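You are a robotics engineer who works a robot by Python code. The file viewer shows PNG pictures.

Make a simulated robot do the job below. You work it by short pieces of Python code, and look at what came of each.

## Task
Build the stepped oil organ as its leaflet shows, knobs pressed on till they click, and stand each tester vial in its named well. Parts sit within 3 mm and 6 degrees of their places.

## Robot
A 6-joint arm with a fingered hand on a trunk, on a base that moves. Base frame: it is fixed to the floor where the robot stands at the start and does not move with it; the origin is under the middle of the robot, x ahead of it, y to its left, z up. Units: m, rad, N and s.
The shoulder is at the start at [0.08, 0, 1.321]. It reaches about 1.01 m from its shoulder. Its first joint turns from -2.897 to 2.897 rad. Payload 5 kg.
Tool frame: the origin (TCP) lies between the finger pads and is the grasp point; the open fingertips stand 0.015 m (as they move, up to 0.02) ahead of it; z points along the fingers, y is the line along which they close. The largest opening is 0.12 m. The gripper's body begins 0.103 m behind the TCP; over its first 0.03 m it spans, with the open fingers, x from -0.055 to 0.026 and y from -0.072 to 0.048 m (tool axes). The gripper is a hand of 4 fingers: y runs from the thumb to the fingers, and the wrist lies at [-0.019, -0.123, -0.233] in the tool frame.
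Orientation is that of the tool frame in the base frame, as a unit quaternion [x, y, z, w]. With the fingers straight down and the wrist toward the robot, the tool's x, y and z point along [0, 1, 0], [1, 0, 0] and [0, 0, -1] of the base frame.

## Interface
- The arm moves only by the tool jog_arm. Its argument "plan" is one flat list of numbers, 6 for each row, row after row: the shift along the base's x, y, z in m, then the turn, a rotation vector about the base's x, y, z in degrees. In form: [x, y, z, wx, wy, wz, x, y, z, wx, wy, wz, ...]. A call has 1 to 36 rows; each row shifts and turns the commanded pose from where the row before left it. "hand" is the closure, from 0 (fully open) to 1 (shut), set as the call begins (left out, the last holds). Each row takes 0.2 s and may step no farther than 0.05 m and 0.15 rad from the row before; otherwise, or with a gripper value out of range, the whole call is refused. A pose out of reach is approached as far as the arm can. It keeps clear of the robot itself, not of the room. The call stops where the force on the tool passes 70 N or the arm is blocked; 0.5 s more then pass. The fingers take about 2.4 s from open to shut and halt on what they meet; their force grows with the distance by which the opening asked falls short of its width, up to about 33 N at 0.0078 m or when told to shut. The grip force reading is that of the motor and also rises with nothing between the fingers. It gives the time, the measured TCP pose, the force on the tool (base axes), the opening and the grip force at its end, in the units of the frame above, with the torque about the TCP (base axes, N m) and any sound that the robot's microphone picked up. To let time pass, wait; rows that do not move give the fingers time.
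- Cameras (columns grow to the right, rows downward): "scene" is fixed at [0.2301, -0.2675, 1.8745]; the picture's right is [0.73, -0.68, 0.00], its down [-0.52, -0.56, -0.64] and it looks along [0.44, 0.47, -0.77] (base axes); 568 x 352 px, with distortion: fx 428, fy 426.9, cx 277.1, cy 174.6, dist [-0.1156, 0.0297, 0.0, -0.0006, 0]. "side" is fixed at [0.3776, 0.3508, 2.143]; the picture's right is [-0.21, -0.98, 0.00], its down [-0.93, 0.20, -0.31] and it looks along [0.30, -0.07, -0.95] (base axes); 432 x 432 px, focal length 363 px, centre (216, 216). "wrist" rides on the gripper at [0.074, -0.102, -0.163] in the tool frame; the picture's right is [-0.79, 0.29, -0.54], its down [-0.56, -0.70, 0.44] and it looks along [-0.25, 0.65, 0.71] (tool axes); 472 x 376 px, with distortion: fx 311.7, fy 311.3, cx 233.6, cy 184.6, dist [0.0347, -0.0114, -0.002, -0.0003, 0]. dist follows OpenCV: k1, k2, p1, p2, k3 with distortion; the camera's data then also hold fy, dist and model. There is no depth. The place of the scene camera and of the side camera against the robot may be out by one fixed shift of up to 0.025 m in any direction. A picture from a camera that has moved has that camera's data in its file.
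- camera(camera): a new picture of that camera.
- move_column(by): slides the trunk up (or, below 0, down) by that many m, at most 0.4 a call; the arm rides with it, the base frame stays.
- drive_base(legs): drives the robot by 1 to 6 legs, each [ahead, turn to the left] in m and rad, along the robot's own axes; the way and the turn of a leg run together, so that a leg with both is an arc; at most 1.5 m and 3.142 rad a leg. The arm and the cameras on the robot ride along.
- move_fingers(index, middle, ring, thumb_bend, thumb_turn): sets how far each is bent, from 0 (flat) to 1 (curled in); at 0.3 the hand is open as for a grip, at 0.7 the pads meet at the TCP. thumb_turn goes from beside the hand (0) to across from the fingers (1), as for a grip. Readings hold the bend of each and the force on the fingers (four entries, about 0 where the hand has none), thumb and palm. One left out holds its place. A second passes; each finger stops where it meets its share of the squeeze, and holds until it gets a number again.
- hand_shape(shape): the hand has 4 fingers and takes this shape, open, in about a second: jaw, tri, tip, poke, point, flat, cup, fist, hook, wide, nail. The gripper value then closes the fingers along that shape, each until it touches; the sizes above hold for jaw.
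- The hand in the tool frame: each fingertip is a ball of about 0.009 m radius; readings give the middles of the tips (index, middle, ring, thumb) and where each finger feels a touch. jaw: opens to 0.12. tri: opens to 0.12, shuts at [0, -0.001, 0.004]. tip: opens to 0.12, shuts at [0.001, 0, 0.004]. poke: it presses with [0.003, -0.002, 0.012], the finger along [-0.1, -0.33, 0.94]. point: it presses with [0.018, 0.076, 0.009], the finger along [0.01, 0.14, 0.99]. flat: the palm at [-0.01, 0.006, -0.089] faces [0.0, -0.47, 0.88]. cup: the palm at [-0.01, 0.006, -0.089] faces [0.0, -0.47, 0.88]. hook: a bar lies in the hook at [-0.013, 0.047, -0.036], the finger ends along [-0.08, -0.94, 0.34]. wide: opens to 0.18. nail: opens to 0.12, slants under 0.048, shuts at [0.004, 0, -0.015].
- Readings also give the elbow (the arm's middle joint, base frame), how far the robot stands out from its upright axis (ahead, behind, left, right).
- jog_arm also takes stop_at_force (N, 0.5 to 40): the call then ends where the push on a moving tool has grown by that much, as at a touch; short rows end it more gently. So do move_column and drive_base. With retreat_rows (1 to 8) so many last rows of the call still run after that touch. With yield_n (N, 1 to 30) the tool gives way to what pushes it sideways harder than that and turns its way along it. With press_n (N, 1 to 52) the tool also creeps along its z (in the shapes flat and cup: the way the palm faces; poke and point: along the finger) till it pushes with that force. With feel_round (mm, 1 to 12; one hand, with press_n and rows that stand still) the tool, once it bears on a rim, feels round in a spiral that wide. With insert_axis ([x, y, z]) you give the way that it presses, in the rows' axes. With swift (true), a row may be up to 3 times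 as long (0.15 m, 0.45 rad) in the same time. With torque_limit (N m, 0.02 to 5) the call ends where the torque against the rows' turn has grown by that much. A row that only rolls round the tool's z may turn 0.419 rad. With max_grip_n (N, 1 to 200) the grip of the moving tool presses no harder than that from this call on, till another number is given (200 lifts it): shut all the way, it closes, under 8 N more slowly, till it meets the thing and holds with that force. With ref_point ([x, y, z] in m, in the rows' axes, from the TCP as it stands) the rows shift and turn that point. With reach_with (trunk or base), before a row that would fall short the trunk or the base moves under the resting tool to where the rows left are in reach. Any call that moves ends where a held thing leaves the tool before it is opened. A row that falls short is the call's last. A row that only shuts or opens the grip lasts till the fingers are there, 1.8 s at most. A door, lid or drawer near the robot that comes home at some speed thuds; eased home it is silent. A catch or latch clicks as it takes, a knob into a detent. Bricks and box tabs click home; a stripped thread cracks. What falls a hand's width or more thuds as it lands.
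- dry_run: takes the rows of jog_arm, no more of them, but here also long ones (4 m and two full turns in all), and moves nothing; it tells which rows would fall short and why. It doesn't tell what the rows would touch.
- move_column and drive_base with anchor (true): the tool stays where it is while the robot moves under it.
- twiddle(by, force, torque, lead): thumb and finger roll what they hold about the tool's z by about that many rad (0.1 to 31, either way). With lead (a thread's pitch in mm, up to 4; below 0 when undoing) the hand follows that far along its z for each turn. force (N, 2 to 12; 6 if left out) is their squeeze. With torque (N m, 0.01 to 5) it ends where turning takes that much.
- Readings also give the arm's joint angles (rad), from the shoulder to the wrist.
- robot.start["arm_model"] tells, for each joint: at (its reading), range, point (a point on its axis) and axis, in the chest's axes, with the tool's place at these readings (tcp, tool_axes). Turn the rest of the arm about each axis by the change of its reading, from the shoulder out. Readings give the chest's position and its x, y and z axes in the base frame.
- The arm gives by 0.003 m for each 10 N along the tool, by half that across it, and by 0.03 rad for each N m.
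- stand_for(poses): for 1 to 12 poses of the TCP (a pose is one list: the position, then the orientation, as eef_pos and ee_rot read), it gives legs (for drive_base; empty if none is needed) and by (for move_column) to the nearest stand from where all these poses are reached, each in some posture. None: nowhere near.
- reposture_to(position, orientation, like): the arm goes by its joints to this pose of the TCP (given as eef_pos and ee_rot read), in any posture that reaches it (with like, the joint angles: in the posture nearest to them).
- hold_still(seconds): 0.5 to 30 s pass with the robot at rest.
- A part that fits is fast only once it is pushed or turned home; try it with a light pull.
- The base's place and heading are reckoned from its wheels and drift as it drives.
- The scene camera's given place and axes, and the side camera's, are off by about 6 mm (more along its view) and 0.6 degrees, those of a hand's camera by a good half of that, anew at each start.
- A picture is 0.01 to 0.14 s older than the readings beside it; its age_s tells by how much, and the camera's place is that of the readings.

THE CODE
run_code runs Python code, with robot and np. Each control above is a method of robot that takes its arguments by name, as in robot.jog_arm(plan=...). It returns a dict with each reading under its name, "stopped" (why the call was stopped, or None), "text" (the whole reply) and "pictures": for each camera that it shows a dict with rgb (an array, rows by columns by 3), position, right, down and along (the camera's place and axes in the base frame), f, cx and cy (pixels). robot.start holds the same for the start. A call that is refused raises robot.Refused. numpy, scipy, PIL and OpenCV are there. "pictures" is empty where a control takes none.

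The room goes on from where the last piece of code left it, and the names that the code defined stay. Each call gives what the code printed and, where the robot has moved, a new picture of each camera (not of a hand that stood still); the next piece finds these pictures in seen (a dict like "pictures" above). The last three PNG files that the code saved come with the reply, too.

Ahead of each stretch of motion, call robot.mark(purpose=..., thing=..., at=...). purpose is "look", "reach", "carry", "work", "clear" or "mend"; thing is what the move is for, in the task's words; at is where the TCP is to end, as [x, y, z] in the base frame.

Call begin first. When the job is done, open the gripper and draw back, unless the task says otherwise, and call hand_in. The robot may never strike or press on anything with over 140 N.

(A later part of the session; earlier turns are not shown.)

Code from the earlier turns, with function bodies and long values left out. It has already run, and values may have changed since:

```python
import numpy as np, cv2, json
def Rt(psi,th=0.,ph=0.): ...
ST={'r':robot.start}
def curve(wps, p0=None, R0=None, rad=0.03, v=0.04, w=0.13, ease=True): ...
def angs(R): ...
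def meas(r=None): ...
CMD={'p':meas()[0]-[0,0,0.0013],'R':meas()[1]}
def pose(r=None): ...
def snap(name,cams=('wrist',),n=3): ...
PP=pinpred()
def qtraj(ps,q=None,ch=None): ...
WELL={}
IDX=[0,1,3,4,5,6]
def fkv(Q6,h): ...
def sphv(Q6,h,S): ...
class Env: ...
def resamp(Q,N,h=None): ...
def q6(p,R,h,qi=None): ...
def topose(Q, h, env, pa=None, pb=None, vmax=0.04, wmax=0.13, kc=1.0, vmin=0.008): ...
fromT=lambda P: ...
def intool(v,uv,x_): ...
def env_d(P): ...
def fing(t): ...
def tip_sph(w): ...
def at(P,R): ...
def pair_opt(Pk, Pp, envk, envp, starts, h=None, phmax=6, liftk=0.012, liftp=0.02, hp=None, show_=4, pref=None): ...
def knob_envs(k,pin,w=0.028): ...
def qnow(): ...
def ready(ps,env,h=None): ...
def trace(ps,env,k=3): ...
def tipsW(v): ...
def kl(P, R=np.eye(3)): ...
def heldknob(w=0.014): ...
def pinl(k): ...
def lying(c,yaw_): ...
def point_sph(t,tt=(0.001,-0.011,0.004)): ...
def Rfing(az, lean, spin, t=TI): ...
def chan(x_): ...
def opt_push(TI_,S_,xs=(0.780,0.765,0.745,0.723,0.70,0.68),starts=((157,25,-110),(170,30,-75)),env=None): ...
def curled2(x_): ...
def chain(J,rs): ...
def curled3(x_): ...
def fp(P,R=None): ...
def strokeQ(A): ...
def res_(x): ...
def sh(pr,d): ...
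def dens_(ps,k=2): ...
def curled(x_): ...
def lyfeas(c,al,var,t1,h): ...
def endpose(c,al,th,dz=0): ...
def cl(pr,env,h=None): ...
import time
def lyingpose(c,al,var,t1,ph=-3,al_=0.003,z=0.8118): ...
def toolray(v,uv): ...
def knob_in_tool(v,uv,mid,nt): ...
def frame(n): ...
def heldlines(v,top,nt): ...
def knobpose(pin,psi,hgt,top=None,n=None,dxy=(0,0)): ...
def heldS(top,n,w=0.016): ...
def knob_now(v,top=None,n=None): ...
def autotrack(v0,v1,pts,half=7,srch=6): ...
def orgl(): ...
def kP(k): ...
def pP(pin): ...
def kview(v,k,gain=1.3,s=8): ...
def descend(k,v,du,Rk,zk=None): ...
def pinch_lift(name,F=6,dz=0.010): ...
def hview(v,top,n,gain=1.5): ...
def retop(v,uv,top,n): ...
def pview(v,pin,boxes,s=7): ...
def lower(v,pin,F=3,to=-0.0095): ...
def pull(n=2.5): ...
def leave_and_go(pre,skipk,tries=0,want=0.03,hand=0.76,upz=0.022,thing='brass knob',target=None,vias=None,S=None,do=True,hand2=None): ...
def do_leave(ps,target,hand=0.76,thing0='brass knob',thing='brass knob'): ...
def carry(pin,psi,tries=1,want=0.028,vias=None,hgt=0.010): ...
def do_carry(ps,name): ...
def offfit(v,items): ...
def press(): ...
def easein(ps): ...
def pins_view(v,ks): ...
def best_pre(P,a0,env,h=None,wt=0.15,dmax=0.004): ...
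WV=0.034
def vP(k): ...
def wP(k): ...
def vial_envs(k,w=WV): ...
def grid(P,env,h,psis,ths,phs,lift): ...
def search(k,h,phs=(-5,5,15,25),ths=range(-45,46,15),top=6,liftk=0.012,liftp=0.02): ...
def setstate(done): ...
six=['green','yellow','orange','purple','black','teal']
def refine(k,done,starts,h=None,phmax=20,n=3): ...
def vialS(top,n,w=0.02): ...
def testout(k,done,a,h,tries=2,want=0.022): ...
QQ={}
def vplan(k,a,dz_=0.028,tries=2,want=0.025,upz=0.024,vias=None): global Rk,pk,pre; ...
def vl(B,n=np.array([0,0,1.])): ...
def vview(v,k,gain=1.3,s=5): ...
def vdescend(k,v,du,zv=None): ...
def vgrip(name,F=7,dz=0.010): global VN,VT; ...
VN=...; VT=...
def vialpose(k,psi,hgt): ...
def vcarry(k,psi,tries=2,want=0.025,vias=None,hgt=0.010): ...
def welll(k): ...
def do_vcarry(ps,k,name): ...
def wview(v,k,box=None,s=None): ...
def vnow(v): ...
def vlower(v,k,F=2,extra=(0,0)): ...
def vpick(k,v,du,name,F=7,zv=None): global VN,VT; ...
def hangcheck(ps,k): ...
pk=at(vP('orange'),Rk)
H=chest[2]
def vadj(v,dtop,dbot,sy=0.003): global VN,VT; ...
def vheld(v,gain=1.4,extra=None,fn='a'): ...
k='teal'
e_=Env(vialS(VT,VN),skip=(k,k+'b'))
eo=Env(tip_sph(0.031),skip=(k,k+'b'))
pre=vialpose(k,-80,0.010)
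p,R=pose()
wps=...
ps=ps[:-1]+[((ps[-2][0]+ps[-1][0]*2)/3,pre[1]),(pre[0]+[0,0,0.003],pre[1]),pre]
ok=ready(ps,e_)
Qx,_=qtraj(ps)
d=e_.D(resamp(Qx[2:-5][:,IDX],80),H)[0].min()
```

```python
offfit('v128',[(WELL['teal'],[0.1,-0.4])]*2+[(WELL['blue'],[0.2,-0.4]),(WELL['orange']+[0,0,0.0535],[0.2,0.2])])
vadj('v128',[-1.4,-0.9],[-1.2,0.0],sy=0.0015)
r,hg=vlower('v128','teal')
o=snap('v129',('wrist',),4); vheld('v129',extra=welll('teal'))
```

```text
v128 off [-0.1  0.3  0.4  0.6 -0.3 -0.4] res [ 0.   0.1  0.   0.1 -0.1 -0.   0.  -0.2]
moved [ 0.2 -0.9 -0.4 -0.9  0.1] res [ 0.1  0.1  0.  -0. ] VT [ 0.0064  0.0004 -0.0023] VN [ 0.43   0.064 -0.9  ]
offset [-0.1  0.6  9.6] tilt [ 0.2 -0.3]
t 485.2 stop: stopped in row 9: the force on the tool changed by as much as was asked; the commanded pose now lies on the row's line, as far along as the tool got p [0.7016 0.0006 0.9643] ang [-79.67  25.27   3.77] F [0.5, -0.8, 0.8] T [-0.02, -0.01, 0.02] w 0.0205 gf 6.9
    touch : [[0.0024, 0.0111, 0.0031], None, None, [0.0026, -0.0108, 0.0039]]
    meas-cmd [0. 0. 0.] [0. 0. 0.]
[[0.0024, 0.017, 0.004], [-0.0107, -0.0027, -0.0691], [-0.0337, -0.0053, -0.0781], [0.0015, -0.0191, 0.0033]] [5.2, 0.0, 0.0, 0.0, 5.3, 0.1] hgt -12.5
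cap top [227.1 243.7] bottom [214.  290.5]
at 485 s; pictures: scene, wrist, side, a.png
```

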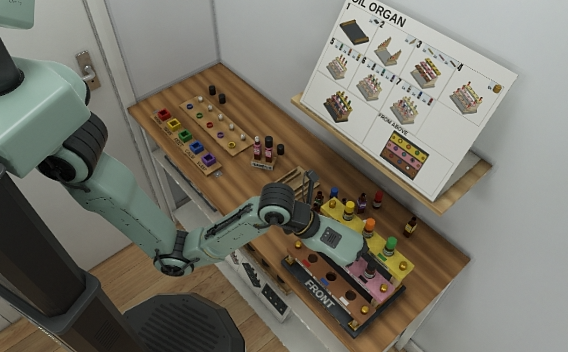

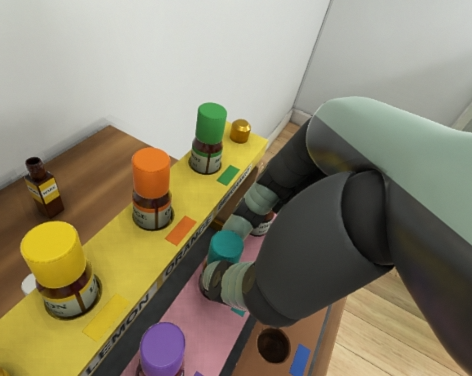

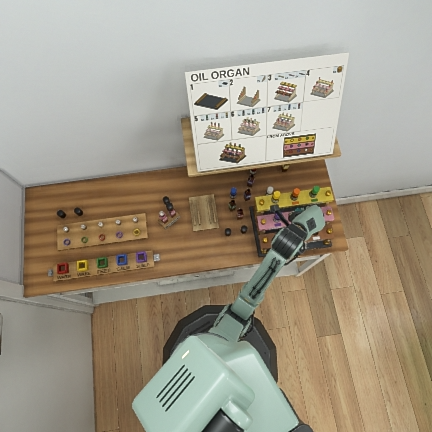

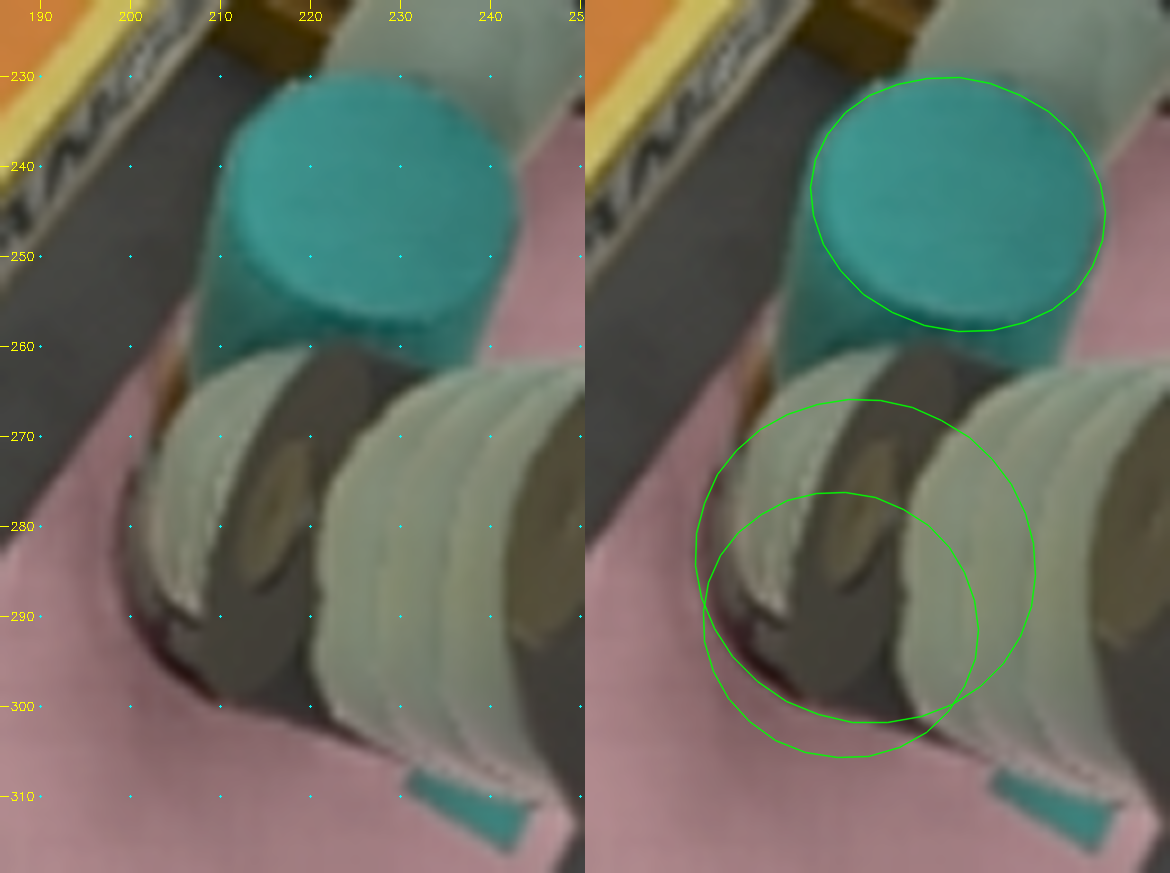

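```python
DONE=six[:]
t0=time.time()
refine('white',DONE,[(-107,-6,15,-80),(-58,-14,9,-85),(-30,-19,0,-85),(-43,-33,8,69),(40,5,4,-85)],h=H,phmax=16,n=5)
refine('red',DONE,[(-82,26,4,-90),(-75,-4,15,-85),(-20,15,10,-90),(10,-45,4,70)],h=H,phmax=16,n=4)
refine('blue',DONE,[(-69,-3,12,-90),(28,4,2,-92),(-65,-46,4,70)],h=H,phmax=16,n=3)
setstate(DONE); print(time.time()-t0)
```

```text
white ['black', 'teal'] 1.3162
   (np.float64(14.8), [-38.3, -20.8, 3.1, -83.7], 1.316, np.float64(13.0), np.float64(13.6), [(13.0, 'yelsh', 0, 34), (13.0, 'leaflet', 1, 48)], [(13.6, 'pink', 0, 0), (17.0, 'teal', 0, 11)])
   (np.float64(12.8), [-54.3, -24.0, 10.9, -81.9], 1.316, np.float64(12.0), np.float64(12.0), [(12.0, 'yelsh', 0, 34), (12.0, 'leaflet', 1, 48)], [(12.0, 'teal', 0, 36), (12.0, 'black', 0, 5)])
   (np.float64(9.4), [-27.0, -47.4, 5.7, 60.5], 1.316, np.float64(8.7), np.float64(8.8), [(8.7, 'sqBn', 0, 11), (8.8, 'yelsh', 0, 34)], [(8.8, 'pink', 0, 0), (20.6, 'k3', 0, 6)])
   (np.float64(7.7), [40.5, 5.4, 4.1, -91.2], 1.316, np.float64(5.7), np.float64(17.8), [(5.7, 'leaflet', 1, 49), (5.7, 'green', 0, 35)], [(17.8, 'pink', 0, 0), (22.1, 'k3', 0, 0)])
   (np.float64(5.4), [-125.7, 0.9, 16.0, -88.3], 1.316, np.float64(4.2), np.float64(18.7), [(4.2, 'leaflet', 1, 56), (4.2, 'yelsh', 0, 22)], [(18.7, 'pink', 0, 6), (27.8, 'k3', 0, 0)])
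red ['black', 'teal'] 1.3162
   (np.float64(13.5), [-82.1, 26.3, 4.0, -89.9], 1.316, np.float64(11.0), np.float64(17.4), [(11.0, 'sqPn', 0, 20), (11.0, 'leaflet', 1, 56)], [(17.4, 'pink', 0, 0), (19.8, 'k5', 0, 6)])
   (np.float64(12.4), [-73.7, 11.6, 16.0, -84.6], 1.316, np.float64(11.4), np.float64(16.2), [(11.4, 'sqP', 0, 8), (11.5, 'sqPn', 0, 19)], [(16.2, 'k5', 0, 6), (18.0, 'pink', 0, 0)])
   (np.float64(4.5), [4.4, 3.6, 10.4, -89.8], 1.316, np.float64(3.1), np.float64(17.6), [(3.1, 'leaflet', 1, 49), (3.1, 'sqP', 0, 8)], [(17.6, 'pink', 0, 6), (17.6, 'k5', 0, 6)])
   (np.float64(3.2), [32.2, -34.9, 2.9, 49.4], 1.316, np.float64(3.0), np.float64(3.0), [(3.0, 'sqPn', 0, 10), (3.0, 'yelsh', 0, 37)], [(3.0, 'pink', 0, 0), (21.9, 'purple', 0, 17)])
blue ['black', 'teal'] 1.3162
   (np.float64(15.0), [-69.0, -4.5, 13.8, -90.3], 1.316, np.float64(13.5), np.float64(18.3), [(13.5, 'sqB', 0, 0), (13.5, 'sqG', 0, 7)], [(18.3, 'pink', 0, 0), (26.2, 'purple', 0, 11)])
   (np.float64(13.3), [-66.1, -60.1, 4.3, 70.7], 1.316, np.float64(12.2), np.float64(12.4), [(12.2, 'sqG', 0, 6), (12.2, 'wall', 0, 55)], [(12.4, 'pink', 0, 0), (34.1, 'brown', 0, 6)])
   (np.float64(12.3), [28.4, 3.7, 2.4, -91.8], 1.316, np.float64(10.5), np.float64(17.6), [(10.5, 'sqB', 0, 7), (10.5, 'sqG', 0, 7)], [(17.6, 'pink', 0, 0), (34.0, 'brown', 0, 6)])
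35.22194170951843
at 485 s; pictures: none, as the robot has not moved
```

```python
refine('blue',DONE+['white'],[(-69,-3,12,-95),(28,4,2,-98)],h=H,phmax=14,n=2)
refine('red',DONE+['white','blue'],[(-82,26,4,-95)],h=H,phmax=14,n=1)
refine('blue',DONE+['white','red'],[(-69,-3,12,-80),(28,4,2,-80)],h=H,phmax=14,n=2)
setstate(DONE)
ps,ok=vplan('white',(-38.3,-20.8,3.1),tries=3,upz=0.026,want=0.022); print(ok, np.round(q6(*pk,H),2)); print(Env(tip_sph(WV),skip=('white','whiteb')).rep(q6(*pk,H)[None],H,8))
```

```text
blue ['teal', 'white'] 1.3162
   (np.float64(14.9), [-68.7, -3.2, 12.4, -90.2], 1.316, np.float64(13.3), np.float64(18.2), [(13.3, 'sqB', 0, 0), (13.3, 'sqG', 0, 7)], [(18.2, 'pink', 0, 6), (18.9, 'white', 0, 1)])
   (np.float64(12.0), [28.6, 3.2, 4.0, -85.4], 1.316, np.float64(10.3), np.float64(14.9), [(10.3, 'sqG', 0, 7), (10.3, 'sqB', 0, 7)], [(14.9, 'white', 0, 2), (14.9, 'pink', 0, 0)])
red ['white', 'blue'] 1.3162
   (np.float64(13.2), [-82.0, 26.2, 4.1, -95.4], 1.316, np.float64(11.0), np.float64(15.1), [(11.0, 'sqPn', 0, 20), (11.0, 'leaflet', 1, 56)], [(15.1, 'blue', 0, 2), (15.1, 'pink', 0, 6)])
blue ['white', 'red'] 1.3162
   (np.float64(11.8), [-65.8, 1.3, 9.4, -73.1], 1.316, np.float64(10.9), np.float64(10.9), [(10.9, 'sqBn', 0, 12), (11.5, 'sqG', 0, 7)], [(10.9, 'pink', 0, 0), (10.9, 'red', 0, 8)])
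   (np.float64(11.6), [28.2, 4.2, 1.7, -80.0], 1.316, np.float64(10.6), np.float64(12.1), [(10.6, 'sqB', 0, 7), (10.6, 'sqG', 0, 7)], [(12.1, 'pink', 0, 0), (12.1, 'red', 0, 8)])
[np.float64(13.1), np.float64(13.9), np.float64(6.5), np.float64(2.2)] to vial 2.2
[-39.  -19.4   6.6   3.    0.4] [(15.4, 'sideL3', 0, 11), (15.4, 'yellow', 0, 34), (15.5, 'leaflet', 0, 49), (17.0, 'yelsh', 0, 36), (23.8, 'k6', 0, 34)]
   init 2 cost 110.5366 min -23.0
   init 33 cost 0.1452 min 9.7
   init 56 cost 0.1432 min 9.7
   init 72 cost 0.1521 min 9.7
   [(9.7, 'white', 99, 6), (10.0, 'teal', 0, 6), (15.4, 'sideL3', 99, 11), (15.4, 'yellow', 99, 34), (15.5, 'leaflet', 99, 49)]
rows 27 ik 0.0000 dry True [(3.5, 'teal', 2, 6), (9.3, 'tealb', 0, 6), (9.6, 'white', 107, 6), (13.4, 'black', 0, 2)]
   0 [0.702 0.001 0.964] [-79.67  25.27   3.77] 3
   3 [0.702 0.001 0.985] [-79.67  25.27   3.77] 7
   6 [0.719 0.001 1.014] [-78.63  30.03   7.64] 24
   9 [0.766 0.008 1.045] [-73.91  39.81  15.07] 25
   12 [0.832 0.03  1.041] [-65.04  48.31  22.25] 21
   15 [0.865 0.042 0.999] [-58.39  39.66  25.86] 20
   18 [0.873 0.052 0.972] [-52.05  18.88  25.74] 21
   21 [0.87  0.056 0.942] [-46.84  -1.38  19.82] 25
   24 [0.855 0.052 0.904] [-40.78 -16.47   9.77] 20
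   26 [0.849 0.049 0.89 ] [-38.97 -19.38   6.63] 10
True [ 0.76  0.41  1.64 -0.44 -1.4   0.04]
[(13.1, 'sideL3', 0, 36), (13.1, 'yelsh', 0, 34), (13.2, 'k6', 0, 34), (16.8, 'yellow', 0, 34), (17.4, 'yellowb', 0, 34), (19.3, 'leaflet', 0, 48), (22.3, 'pinL3', 0, 34), (31.0, 'sqBn', 0, 10)]
at 485 s; pictures: scene, wrist, side
```

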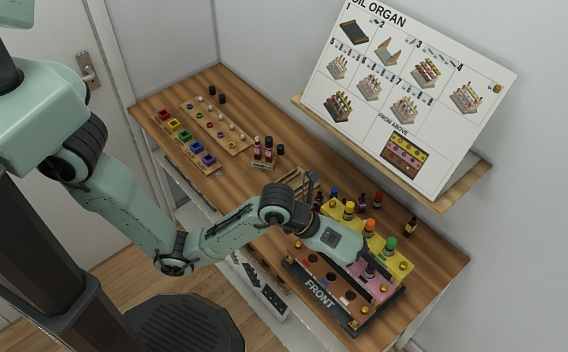

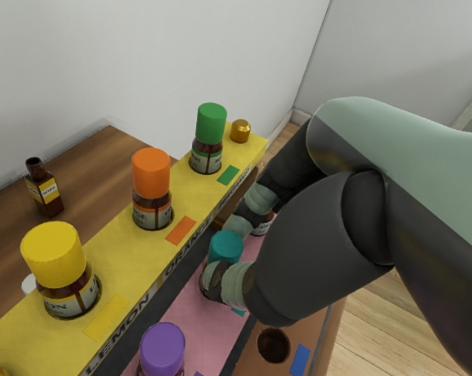

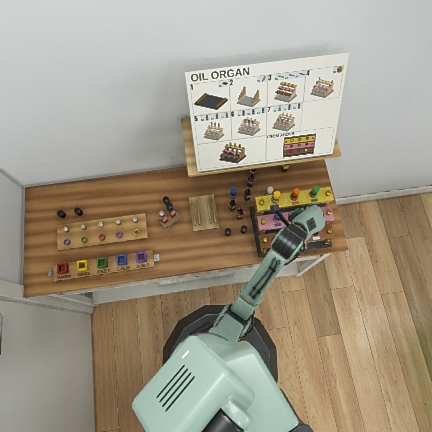

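```python
ps_in=ps
QQ['white']=testout('white',DONE,(-38.3,-20.8,3.1,-83.7),H,tries=3); setstate(DONE)
pr,Rr,_,_=fkv(resamp(QQ['white'],14),H); [print(np.round(a_,3),angs(b_)) for a_,b_ in zip(pr,Rr)]
```

```text
white 1.3162 6.5 10.5
   init 2 cost 239.8087 min -19.9
   init 45 cost 0.2486 min 6.5
   init 40 cost 0.2487 min 6.5
   init 46 cost 0.2484 min 6.5
   [(6.5, 'table', 0, 40), (10.5, 'brown', 99, 40), (13.0, 'leaflet', 0, 54), (14.4, 'pink', 99, 40), (15.6, 'sideL3', 0, 36)]
   clear [7, 19, 20, 20, 21, 20, 19, 20, 20, 19, 20, 20, 22, 22, 22, 25, 21, 21, 21, 11] max tilt 30.0
[0.846 0.049 0.874] [-38.3 -20.8   3.1]
[0.862 0.031 0.894] [-40.28 -23.97  12.51]
[0.879 0.002 0.922] [-43.91 -26.09  22.22]
[ 0.886 -0.038  0.945] [-48.54 -25.23  29.  ]
[ 0.881 -0.08   0.959] [-53.09 -22.52  32.65]
[ 0.867 -0.123  0.966] [-57.86 -19.    34.5 ]
[ 0.837 -0.168  0.974] [-63.92 -15.48  34.12]
[ 0.794 -0.193  0.986] [-70.25 -15.38  31.23]
[ 0.757 -0.192  0.995] [-74.67 -18.02  27.78]
[ 0.725 -0.179  1.001] [-77.87 -21.11  24.16]
[ 0.695 -0.159  1.004] [-80.3  -24.05  20.14]
[ 0.667 -0.133  1.003] [-82.04 -26.25  15.41]
[ 0.646 -0.1    0.99 ] [-82.99 -26.25   9.45]
[ 0.644 -0.064  0.955] [-83.7 -20.8   3.1]
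at 485 s; pictures: none, as the robot has not moved
```

```python
r=do_leave(ps_in,pk[0],hand=0.715,thing0='teal tester vial',thing='white tester vial'); o=snap('v130',('wrist',),4); u=vview('v130','white')
```

```text
t 487.3 stop: None p [0.7021 0.0004 0.9845] ang [-79.75  25.29   3.79] F [-0.4, 0.3, -0.2] T [0.0, -0.01, -0.02] w 0.0359 gf 0.0
    meas-cmd [ 0.4 -0.2 -0.6] [-0.01 -0.02 -0.09]
t 492.3 stop: None p [0.8497 0.0491 0.8893] ang [-38.94 -19.28   6.45] F [0.6, -0.2, -0.4] T [-0.02, 0.01, 0.01] w 0.0359 gf 0.0
    meas-cmd [ 1.2 -0.4 -1. ] [ 0.18  0.07 -0.03]
cap top [205.8 265.3] bottom [142.3 280.3]
at 492 s; pictures: scene, wrist, side, a.png
```

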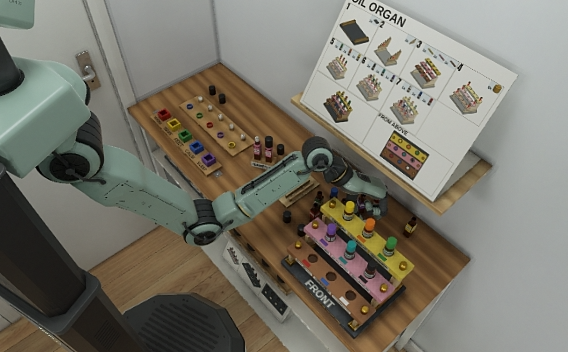

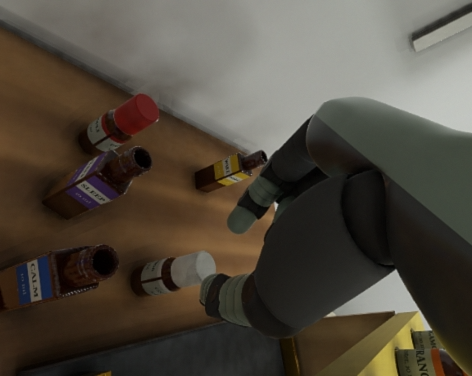

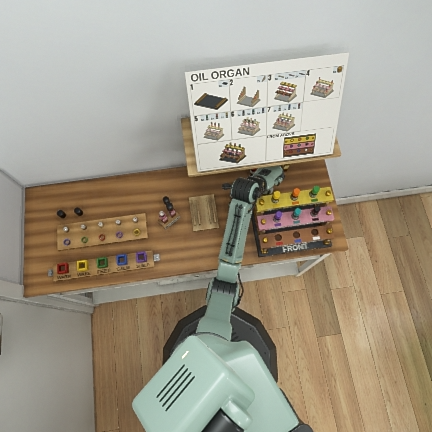

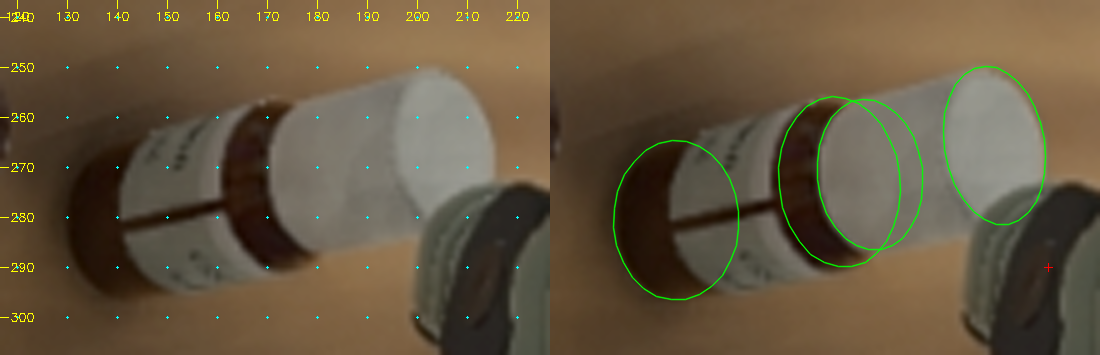

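```python
r=vpick('white','v130',[-0.1,0.1],'v131')
```

```text
shift [-0.   0.1 -0. ]
t 493.7 stop: None p [0.8458 0.0499 0.8619] ang [-38.28 -20.67   2.91] F [-0.2, 0.6, -0.4] T [-0.01, 0.01, -0.02] w 0.0359 gf 0.0
    meas-cmd [ 1.2  0.5 -1.2] [ 0.21  0.05 -0.05]
[[0.0007, 0.0258, 0.0057], [-0.0106, -0.005, -0.055], [-0.0336, -0.0087, -0.0651], [0.0005, -0.0272, 0.003]] [0.0, 0.0, 0.1, 0.1, 0.0, 0.1]
t 495.8 stop: None p [0.8457 0.0499 0.8619] ang [-38.27 -20.64   2.92] F [-1.2, 0.3, 0.0] T [0.0, -0.01, 0.01] w 0.0205 gf 6.8
    mean force : [-0.09, 0.02, 0.12]
    touch : [[0.0006, 0.0098, 0.0038], None, None, [0.0015, -0.0107, 0.003]]
    meas-cmd [ 1.1  0.4 -1.3] [ 0.22  0.03 -0.04]
[[0.0016, 0.0155, 0.0045], [-0.0111, -0.0042, -0.0653], [-0.033, -0.0067, -0.0749], [-0.0002, -0.0192, 0.0029]] [5.6, 0.0, 0.0, 0.0, 5.7, 0.0]
t 496.8 stop: None p [0.8458 0.0492 0.8713] ang [-38.23 -20.66   2.98] F [-0.4, -0.4, 0.2] T [0.01, 0.01, 0.03] w 0.0204 gf 7.0
    touch : [[0.0014, 0.0098, 0.0041], None, None, [0.0007, -0.0108, 0.0032]]
    meas-cmd [ 1.2 -0.2 -1.8] [0.18 0.   0.03]
[[0.0016, 0.0155, 0.0045], [-0.0108, -0.0025, -0.0688], [-0.0332, -0.0048, -0.0776], [-0.0002, -0.0192, 0.0029]] [5.5, 0.0, 0.0, 0.1, 5.4, 0.0]
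[-0.0023 -0.0006 -0.003 ] [-0.3526  0.0477 -0.9346]
cap top [238.1 251.8] bottom [167.4 263.8]
at 497 s; pictures: scene, wrist, side, a.png
```

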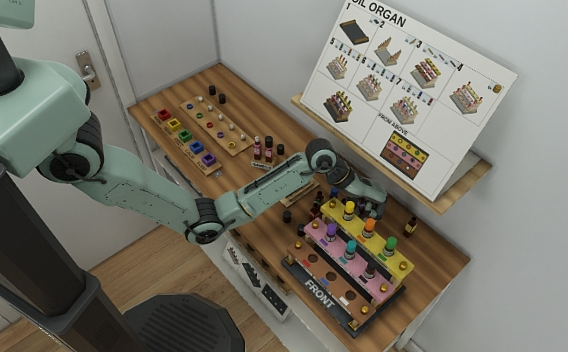

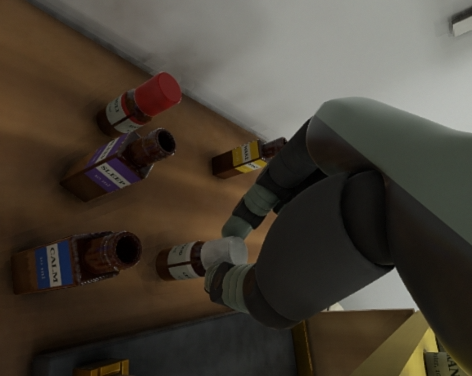

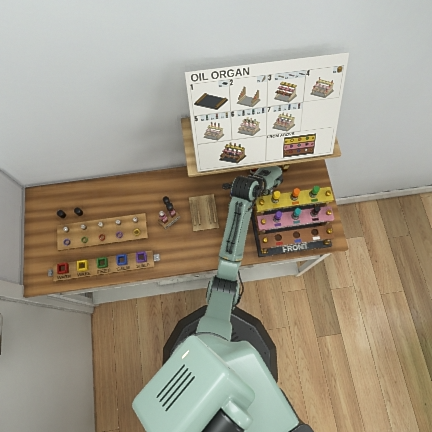

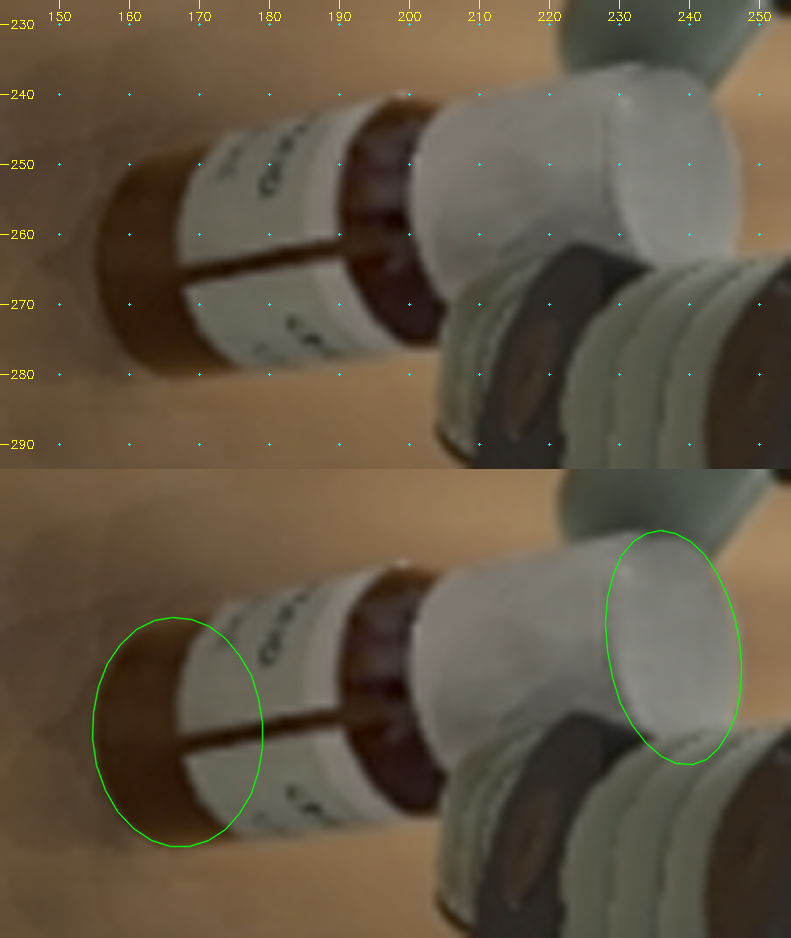

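```python
vadj('v131',[0.2,0.2],[0.3,0.2],sy=0.0015)
CMD['p'],CMD['R']=meas()
ps,ok=vcarry('white',-83.7,tries=0,want=0.023,vias=[list(QQ['white'][3:-3:3])]); print(ok); hangcheck(ps,'white')
```

```text
moved [-0.1  0.1 -0.   0.3  0.1] res [-0. -0. -0. -0.] VT [-0.0025 -0.0007 -0.0031] VN [-0.351  0.047 -0.935]
place [np.float64(12.8), np.float64(18.8), np.float64(32.2)]
   init 12 cost 0.4208 min 3.6
   [(3.6, 'table', 0, 40), (12.0, 'brown', 99, 40), (14.1, 'leaflet', 0, 53), (14.4, 'pink', 99, 40), (14.7, 'sideL3', 0, 36)]
rows 34 ik 0.0000 dry True [(3.6, 'table', 0, 40), (4.0, 'brown', 135, 40), (14.1, 'leaflet', 0, 53), (14.4, 'pink', 134, 40)]
   0 [0.847 0.048 0.874] [-38.39 -21.03   3.97] 6
   3 [0.858 0.038 0.889] [-39.54 -23.34  10.34] 20
   6 [0.876 0.013 0.919] [-42.78 -26.15  20.8 ] 22
   9 [ 0.888 -0.044  0.953] [-49.15 -25.24  31.05] 22
   12 [ 0.878 -0.105  0.964] [-55.34 -21.21  34.57] 20
   15 [ 0.849 -0.157  0.97 ] [-61.76 -17.39  34.82] 21
   18 [ 0.801 -0.194  0.984] [-69.01 -16.37  32.28] 21
   21 [ 0.733 -0.185  0.999] [-76.45 -21.23  25.16] 24
   24 [ 0.672 -0.139  1.004] [-81.09 -26.43  15.87] 24
   27 [ 0.643 -0.095  0.988] [-82.69 -26.12   8.16] 23
   30 [ 0.644 -0.067  0.96 ] [-83.56 -21.45   3.42] 16
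   33 [ 0.645 -0.064  0.948] [-83.7  -20.53   2.87] 4
max tilt 30.3
True
hanging [(6, -1), (9, -1), (15, -2), (20, -3), (21, -4), (22, -5), (22, -7), (22, -8), (19, -9), (22, -8), (19, -7), (19, -6), (20, -5), (20, -3), (21, -2), (21, 0), (18, 1), (21, 1), (21, 1), (21, 0), (22, -1), (24, -3), (23, -5), (26, -6), (19, -7), (17, -7), (18, -7), (19, -6), (18, -4), (17, -3), (16, -1), (12, 0), (7, 0), (4, 0)]
at 497 s; pictures: scene, wrist, side
```

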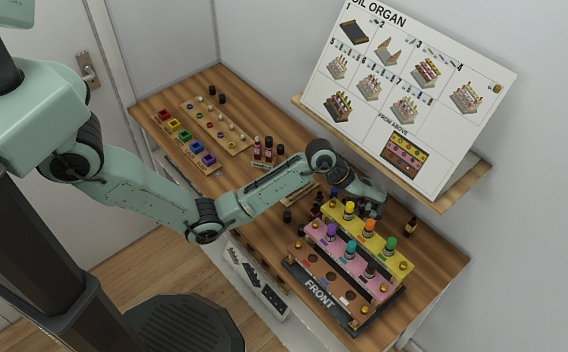

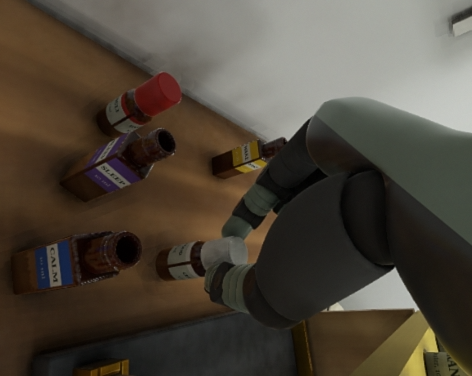

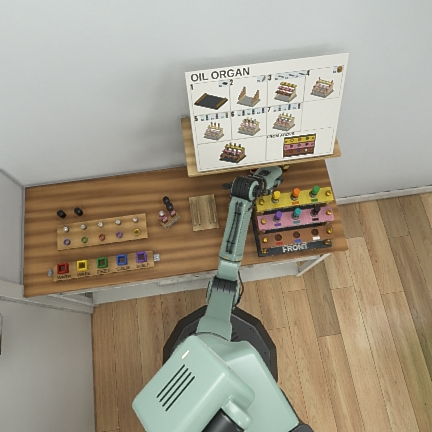

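```python
do_vcarry(ps,'white','v132')
```

```text
t 503.9 stop: None p [ 0.6448 -0.0626  0.9496] ang [-84.03 -20.83   2.75] F [0.4, -0.2, 0.1] T [-0.01, 0.04, 0.0] w 0.0204 gf 6.8
    touch : [[0.0009, 0.0094, 0.0041], None, None, [0.0019, -0.0114, 0.0029]]
    meas-cmd [-0.3  1.   1.2] [ 0.07  0.31 -0.37]
[[0.0016, 0.0155, 0.0045], [-0.0108, -0.0025, -0.0688], [-0.0332, -0.0048, -0.0776], [-0.0002, -0.0192, 0.0029]] [5.4, 0.1, 0.0, 0.0, 5.4, 0.1]
cap top [238.3 251.9] bottom [167.7 264. ]
well px [157.8 264.1]
at 504 s; pictures: scene, wrist, side, a.png, b.png
```

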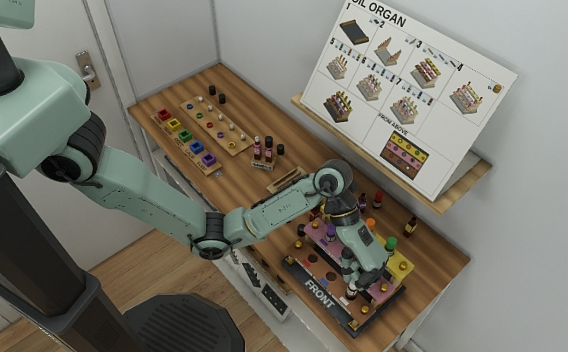

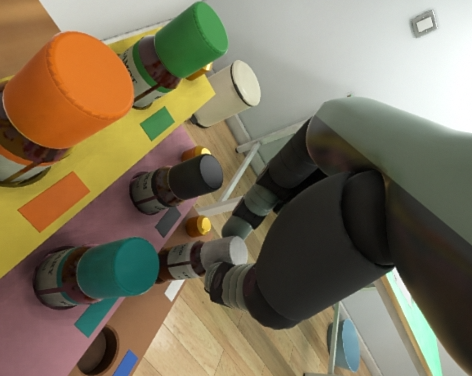

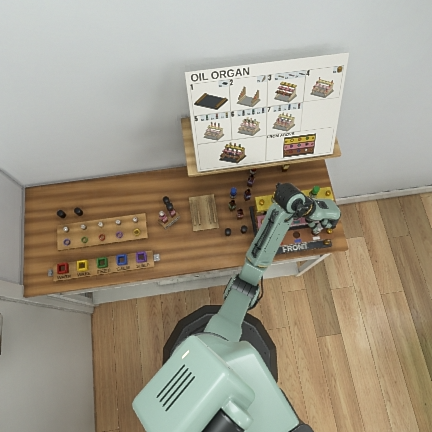

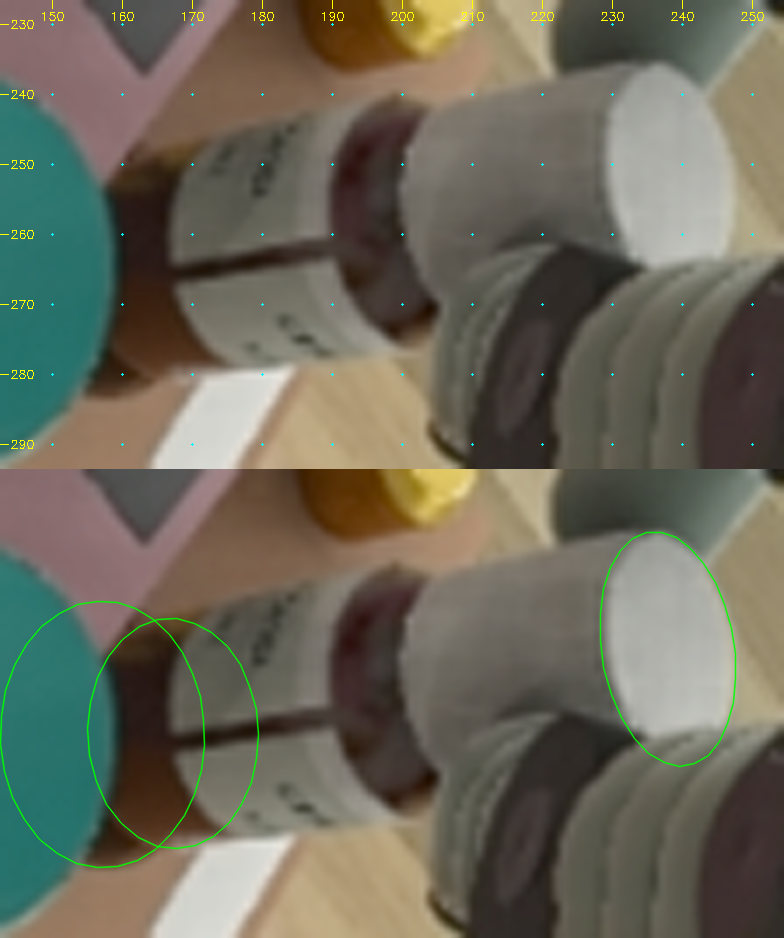

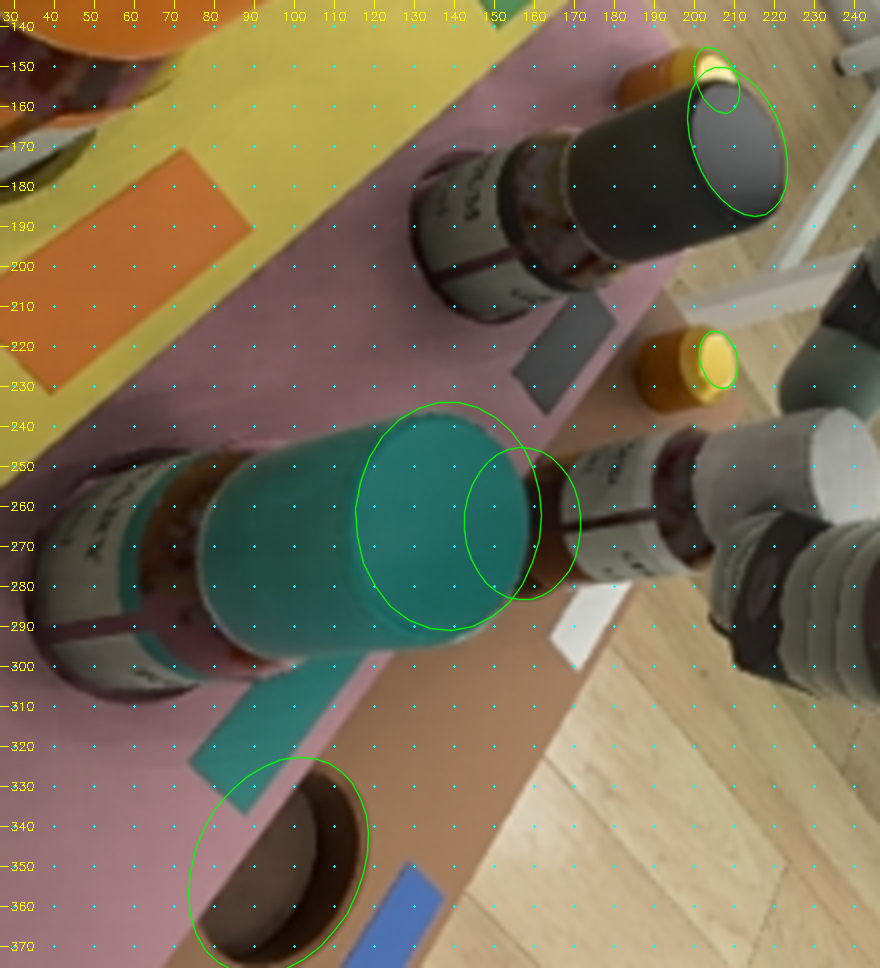

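```python
offfit('v132',[(WELL['white'],[0,0.9]),(PP['R1']+[0,0,0.0075],[0,0]),(WELL['blue'],[-0.2,0.5]),(PP['R2']+[0,0,0.0075],[-0.3,0.5])])
vadj('v132',[0,-0.2],[-0.2,-0.3],sy=0.0015)
r,hg=vlower('v132','white')
o=snap('v133',('wrist',),4); vheld('v133',extra=welll('white'))
```

```text
v132 off [ 0.1 -0.2  0.2 -0.1 -0.4 -0.1] res [-0.1 -0.5 -0.1  0.4  0.1  0.1  0.1 -0.1]
moved [ 0.1 -0.1  0.1 -0.3 -0. ] res [-0.  0.  0.  0.] VT [-0.0024 -0.0006 -0.0031] VN [-0.354  0.047 -0.934]
offset [-0.1  0.8 11.4] tilt [ 0.1 -0.1]
t 506.4 stop: stopped in row 9: the force on the tool changed by as much as was asked; the commanded pose now lies on the row's line, as far along as the tool got p [ 0.6443 -0.0651  0.9262] ang [-83.86 -20.71   2.96] F [0.0, 0.1, -0.5] T [0.03, -0.02, 0.0] w 0.0207 gf 7.1
    touch : [[0.0005, 0.0099, 0.0042], None, None, [0.0011, -0.011, 0.0021]]
    meas-cmd [0. 0. 0.] [0. 0. 0.]
[[0.0016, 0.0155, 0.0045], [-0.0108, -0.0025, -0.0688], [-0.0332, -0.0048, -0.0776], [-0.0002, -0.0192, 0.0029]] [5.7, 0.0, 0.1, 0.0, 5.6, 0.0] hgt -12.0
cap top [238.3 251.8] bottom [167.5 263.7]
at 506 s; pictures: scene, wrist, side, a.png
```

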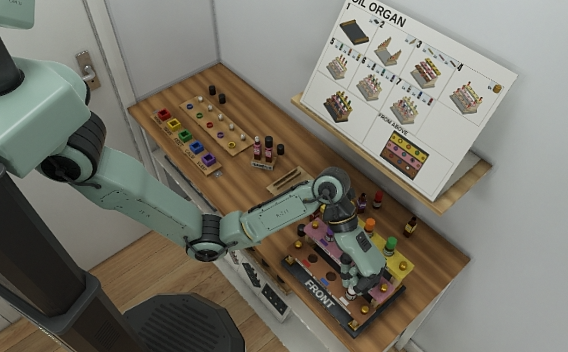

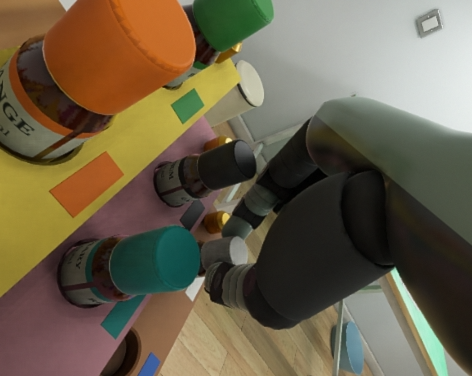

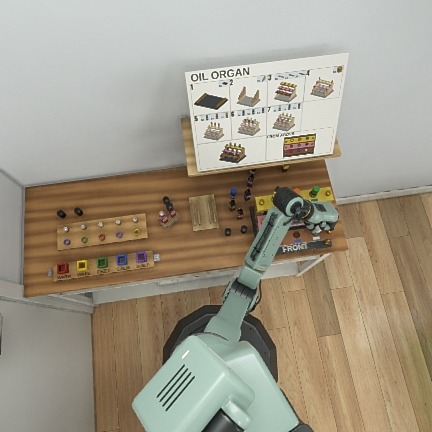

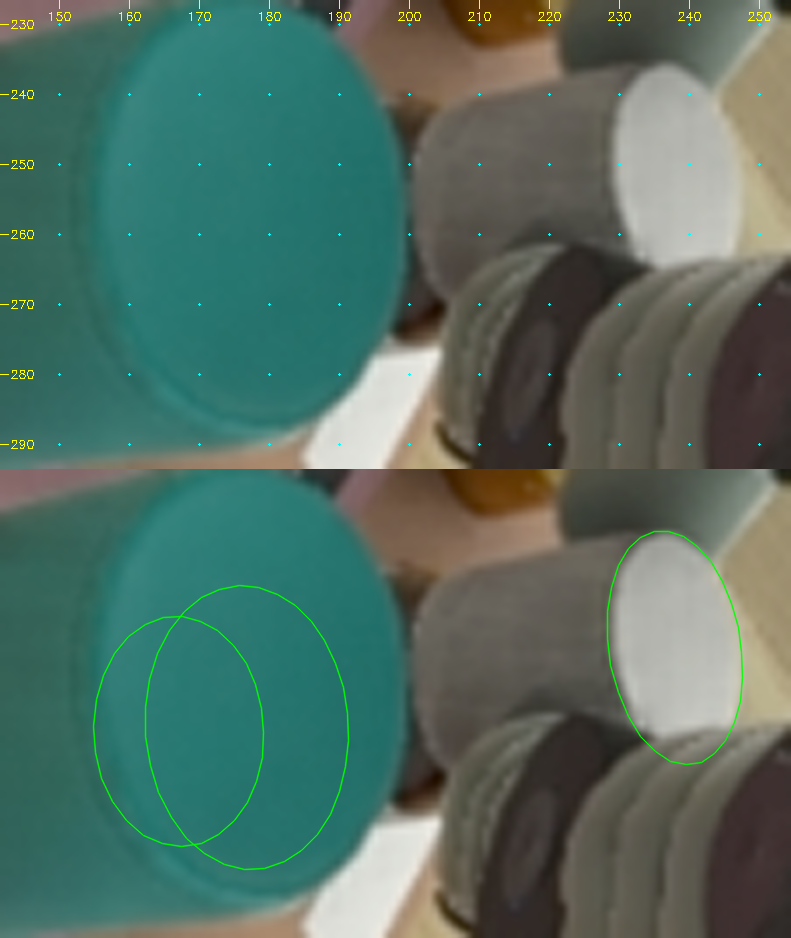

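```python
DONE=six+['white']; setstate(DONE)
ps,ok=vplan('blue',(-68.7,-2.6,11.5),tries=3,upz=0.026,want=0.024); print(ok, np.round(q6(*pk,H),2)); print(Env(tip_sph(WV),skip=('blue','blueb')).rep(q6(*pk,H)[None],H,8))
```

```text
[np.float64(13.2), np.float64(13.3), np.float64(6.4), np.float64(1.8)] to vial 1.8
[-70.6   2.2  15.5   0.9   0.5] [(22.0, 'sqG', 0, 6), (22.0, 'leaflet', 0, 48), (22.0, 'sqBn', 0, 0), (23.1, 'sqGn', 0, 7), (28.7, 'sqB', 0, 0)]
   init 2 cost 17.5820 min -18.4
   init 61 cost 0.2561 min 7.6
   init 63 cost 0.2589 min 7.6
   init 53 cost 0.2566 min 7.6
   [(7.6, 'blue', 99, 6), (9.5, 'white', 0, 6), (20.0, 'sqGn', 95, 6), (21.9, 'leaflet', 98, 48), (21.9, 'yellow', 64, 0)]
rows 28 ik 0.0000 dry True [(1.5, 'white', 0, 6), (7.6, 'blue', 111, 6), (8.9, 'whiteb', 0, 6), (13.4, 'pink', 0, 1)]
   0 [ 0.644 -0.065  0.926] [-83.86 -20.71   2.96] 2
   3 [ 0.644 -0.065  0.947] [-83.86 -20.71   2.96] 6
   6 [ 0.653 -0.047  0.974] [-85.69 -20.24   7.45] 23
   9 [0.677 0.002 1.005] [-87.04 -17.56  16.67] 26
   12 [0.7   0.053 1.02 ] [-84.91 -15.23  23.83] 24
   15 [0.727 0.105 1.023] [-80.62 -13.7   28.95] 24
   18 [0.77  0.144 1.   ] [-74.65 -10.73  29.56] 23
   21 [0.824 0.17  0.96 ] [-70.9   -3.85  24.74] 30
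   24 [0.86  0.184 0.911] [-70.43   1.29  18.01] 20
   27 [0.868 0.187 0.89 ] [-70.6    2.2   15.47] 8
False [ 0.44  0.34  1.71 -0.74 -1.59  0.87]
[(13.2, 'sqB', 0, 0), (13.3, 'sqG', 0, 7), (14.1, 'sqBn', 0, 12), (16.3, 'sqGn', 0, 19), (20.0, 'leaflet', 0, 55), (30.3, 'sqPn', 0, 4), (32.2, 'sqP', 0, 1), (33.5, 'brL', 0, 48)]
at 506 s; pictures: scene, wrist, side
```

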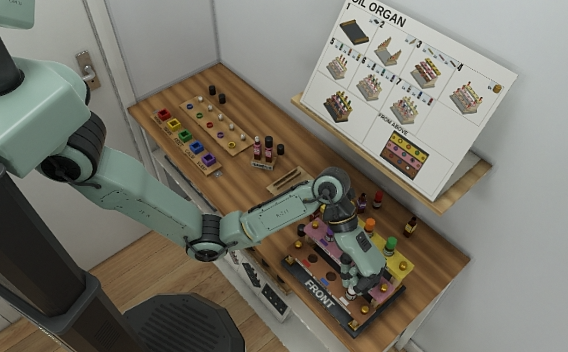

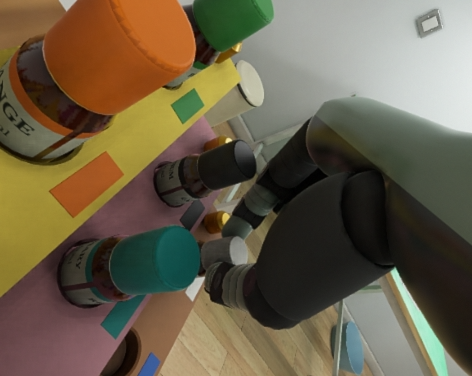

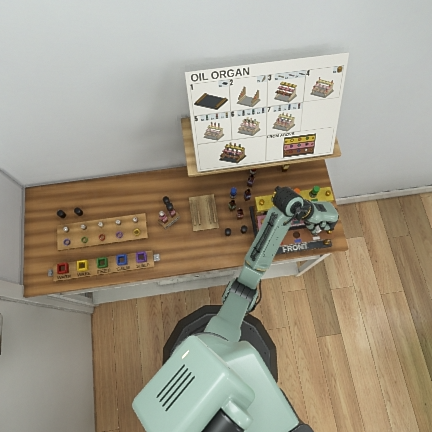

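```python
r=do_leave(ps,pk[0],hand=0.715,thing0='white tester vial',thing='blue tester vial'); o=snap('v134',('wrist',),4); u=vview('v134','blue')
```

```text
t 508.7 stop: None p [ 0.6456 -0.0638  0.9471] ang [-83.72 -20.67   2.93] F [0.7, -0.1, 0.1] T [0.0, -0.01, -0.02] w 0.0358 gf 0.0
    meas-cmd [1.3 1.3 0.1] [ 0.03 -0.03  0.13]
t 513.9 stop: None p [0.8683 0.1884 0.891 ] ang [-70.85   2.34  15.4 ] F [0.4, -0.3, 0.5] T [0.02, -0.01, 0.01] w 0.0358 gf 0.0
    meas-cmd [0.4 0.9 0.8] [ 0.11 -0.11 -0.24]
cap top [212.5 270. ] bottom [168.3 311.3]
at 514 s; pictures: scene, wrist, side, a.png
```

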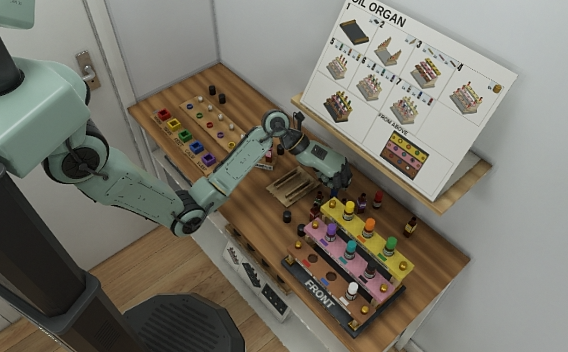

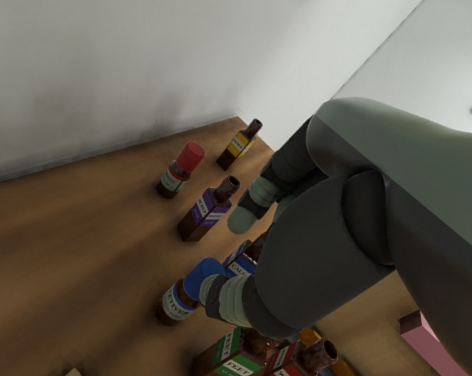

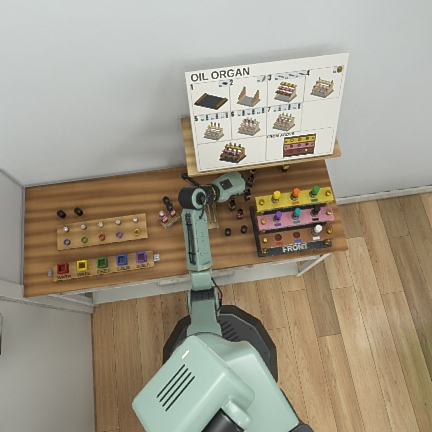

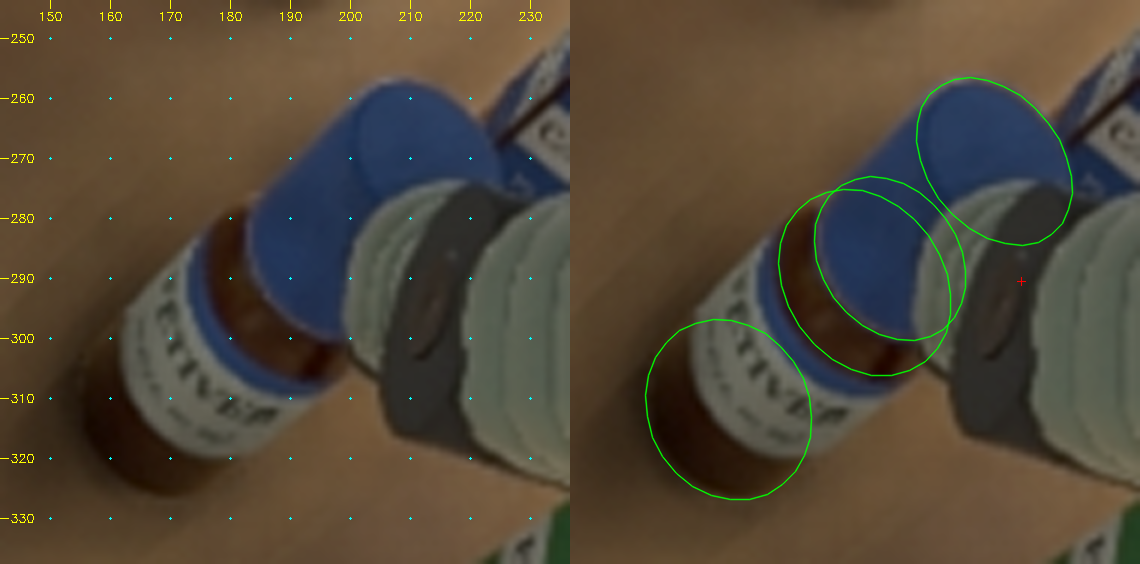

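```python
r=vpick('blue','v134',[0.2,0.1],'v135',zv=0.857)
```

```text
shift [-0.1 -0.   0. ]
t 515.2 stop: None p [0.867  0.1875 0.8606] ang [-68.66  -2.33  11.28] F [0.9, 0.0, 0.1] T [-0.01, -0.01, 0.01] w 0.0358 gf 0.1
    meas-cmd [-0.   1.7  0.2] [ 0.31 -0.17  0.03]
[[-0.0003, 0.0257, 0.0048], [-0.0112, -0.0048, -0.0549], [-0.0325, -0.0082, -0.0672], [-0.0001, -0.027, 0.0034]] [0.0, 0.1, 0.0, 0.0, 0.0, 0.0]
t 517.3 stop: None p [0.8671 0.1875 0.8609] ang [-68.66  -2.27  11.3 ] F [0.0, -0.7, 1.0] T [0.01, 0.02, 0.0] w 0.0187 gf 6.7
    mean force : [0.12, -0.12, -0.08]
    touch : [[0.0014, 0.0099, 0.0041], None, None, [0.0024, -0.0119, 0.0046]]
    meas-cmd [0.1 1.7 0.5] [ 0.31 -0.23  0.03]
[[0.0022, 0.017, 0.0054], [-0.0111, -0.0045, -0.066], [-0.0331, -0.0071, -0.0752], [0.0003, -0.0189, 0.0027]] [5.6, 0.0, 0.0, 0.1, 5.6, 0.0]
t 518.2 stop: None p [0.8668 0.1863 0.8696] ang [-68.7   -2.22  11.34] F [-0.6, 0.7, -0.3] T [-0.04, -0.01, -0.02] w 0.0187 gf 6.8
    touch : [[0.0015, 0.0097, 0.0038], None, None, [0.0023, -0.0116, 0.0052]]
    meas-cmd [-0.2  0.4 -0.8] [ 0.29 -0.3  -0.01]
[[0.0022, 0.017, 0.0054], [-0.0106, -0.0032, -0.0704], [-0.0325, -0.0066, -0.0784], [0.0003, -0.0189, 0.0027]] [5.3, 0.0, 0.0, 0.0, 5.4, 0.0]
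[ 0.0006  0.001  -0.0045] [-0.0397  0.1957 -0.9799]
cap top [236.4 246.6] bottom [181.7 285.3]
at 518 s; pictures: scene, wrist, side, a.png
```

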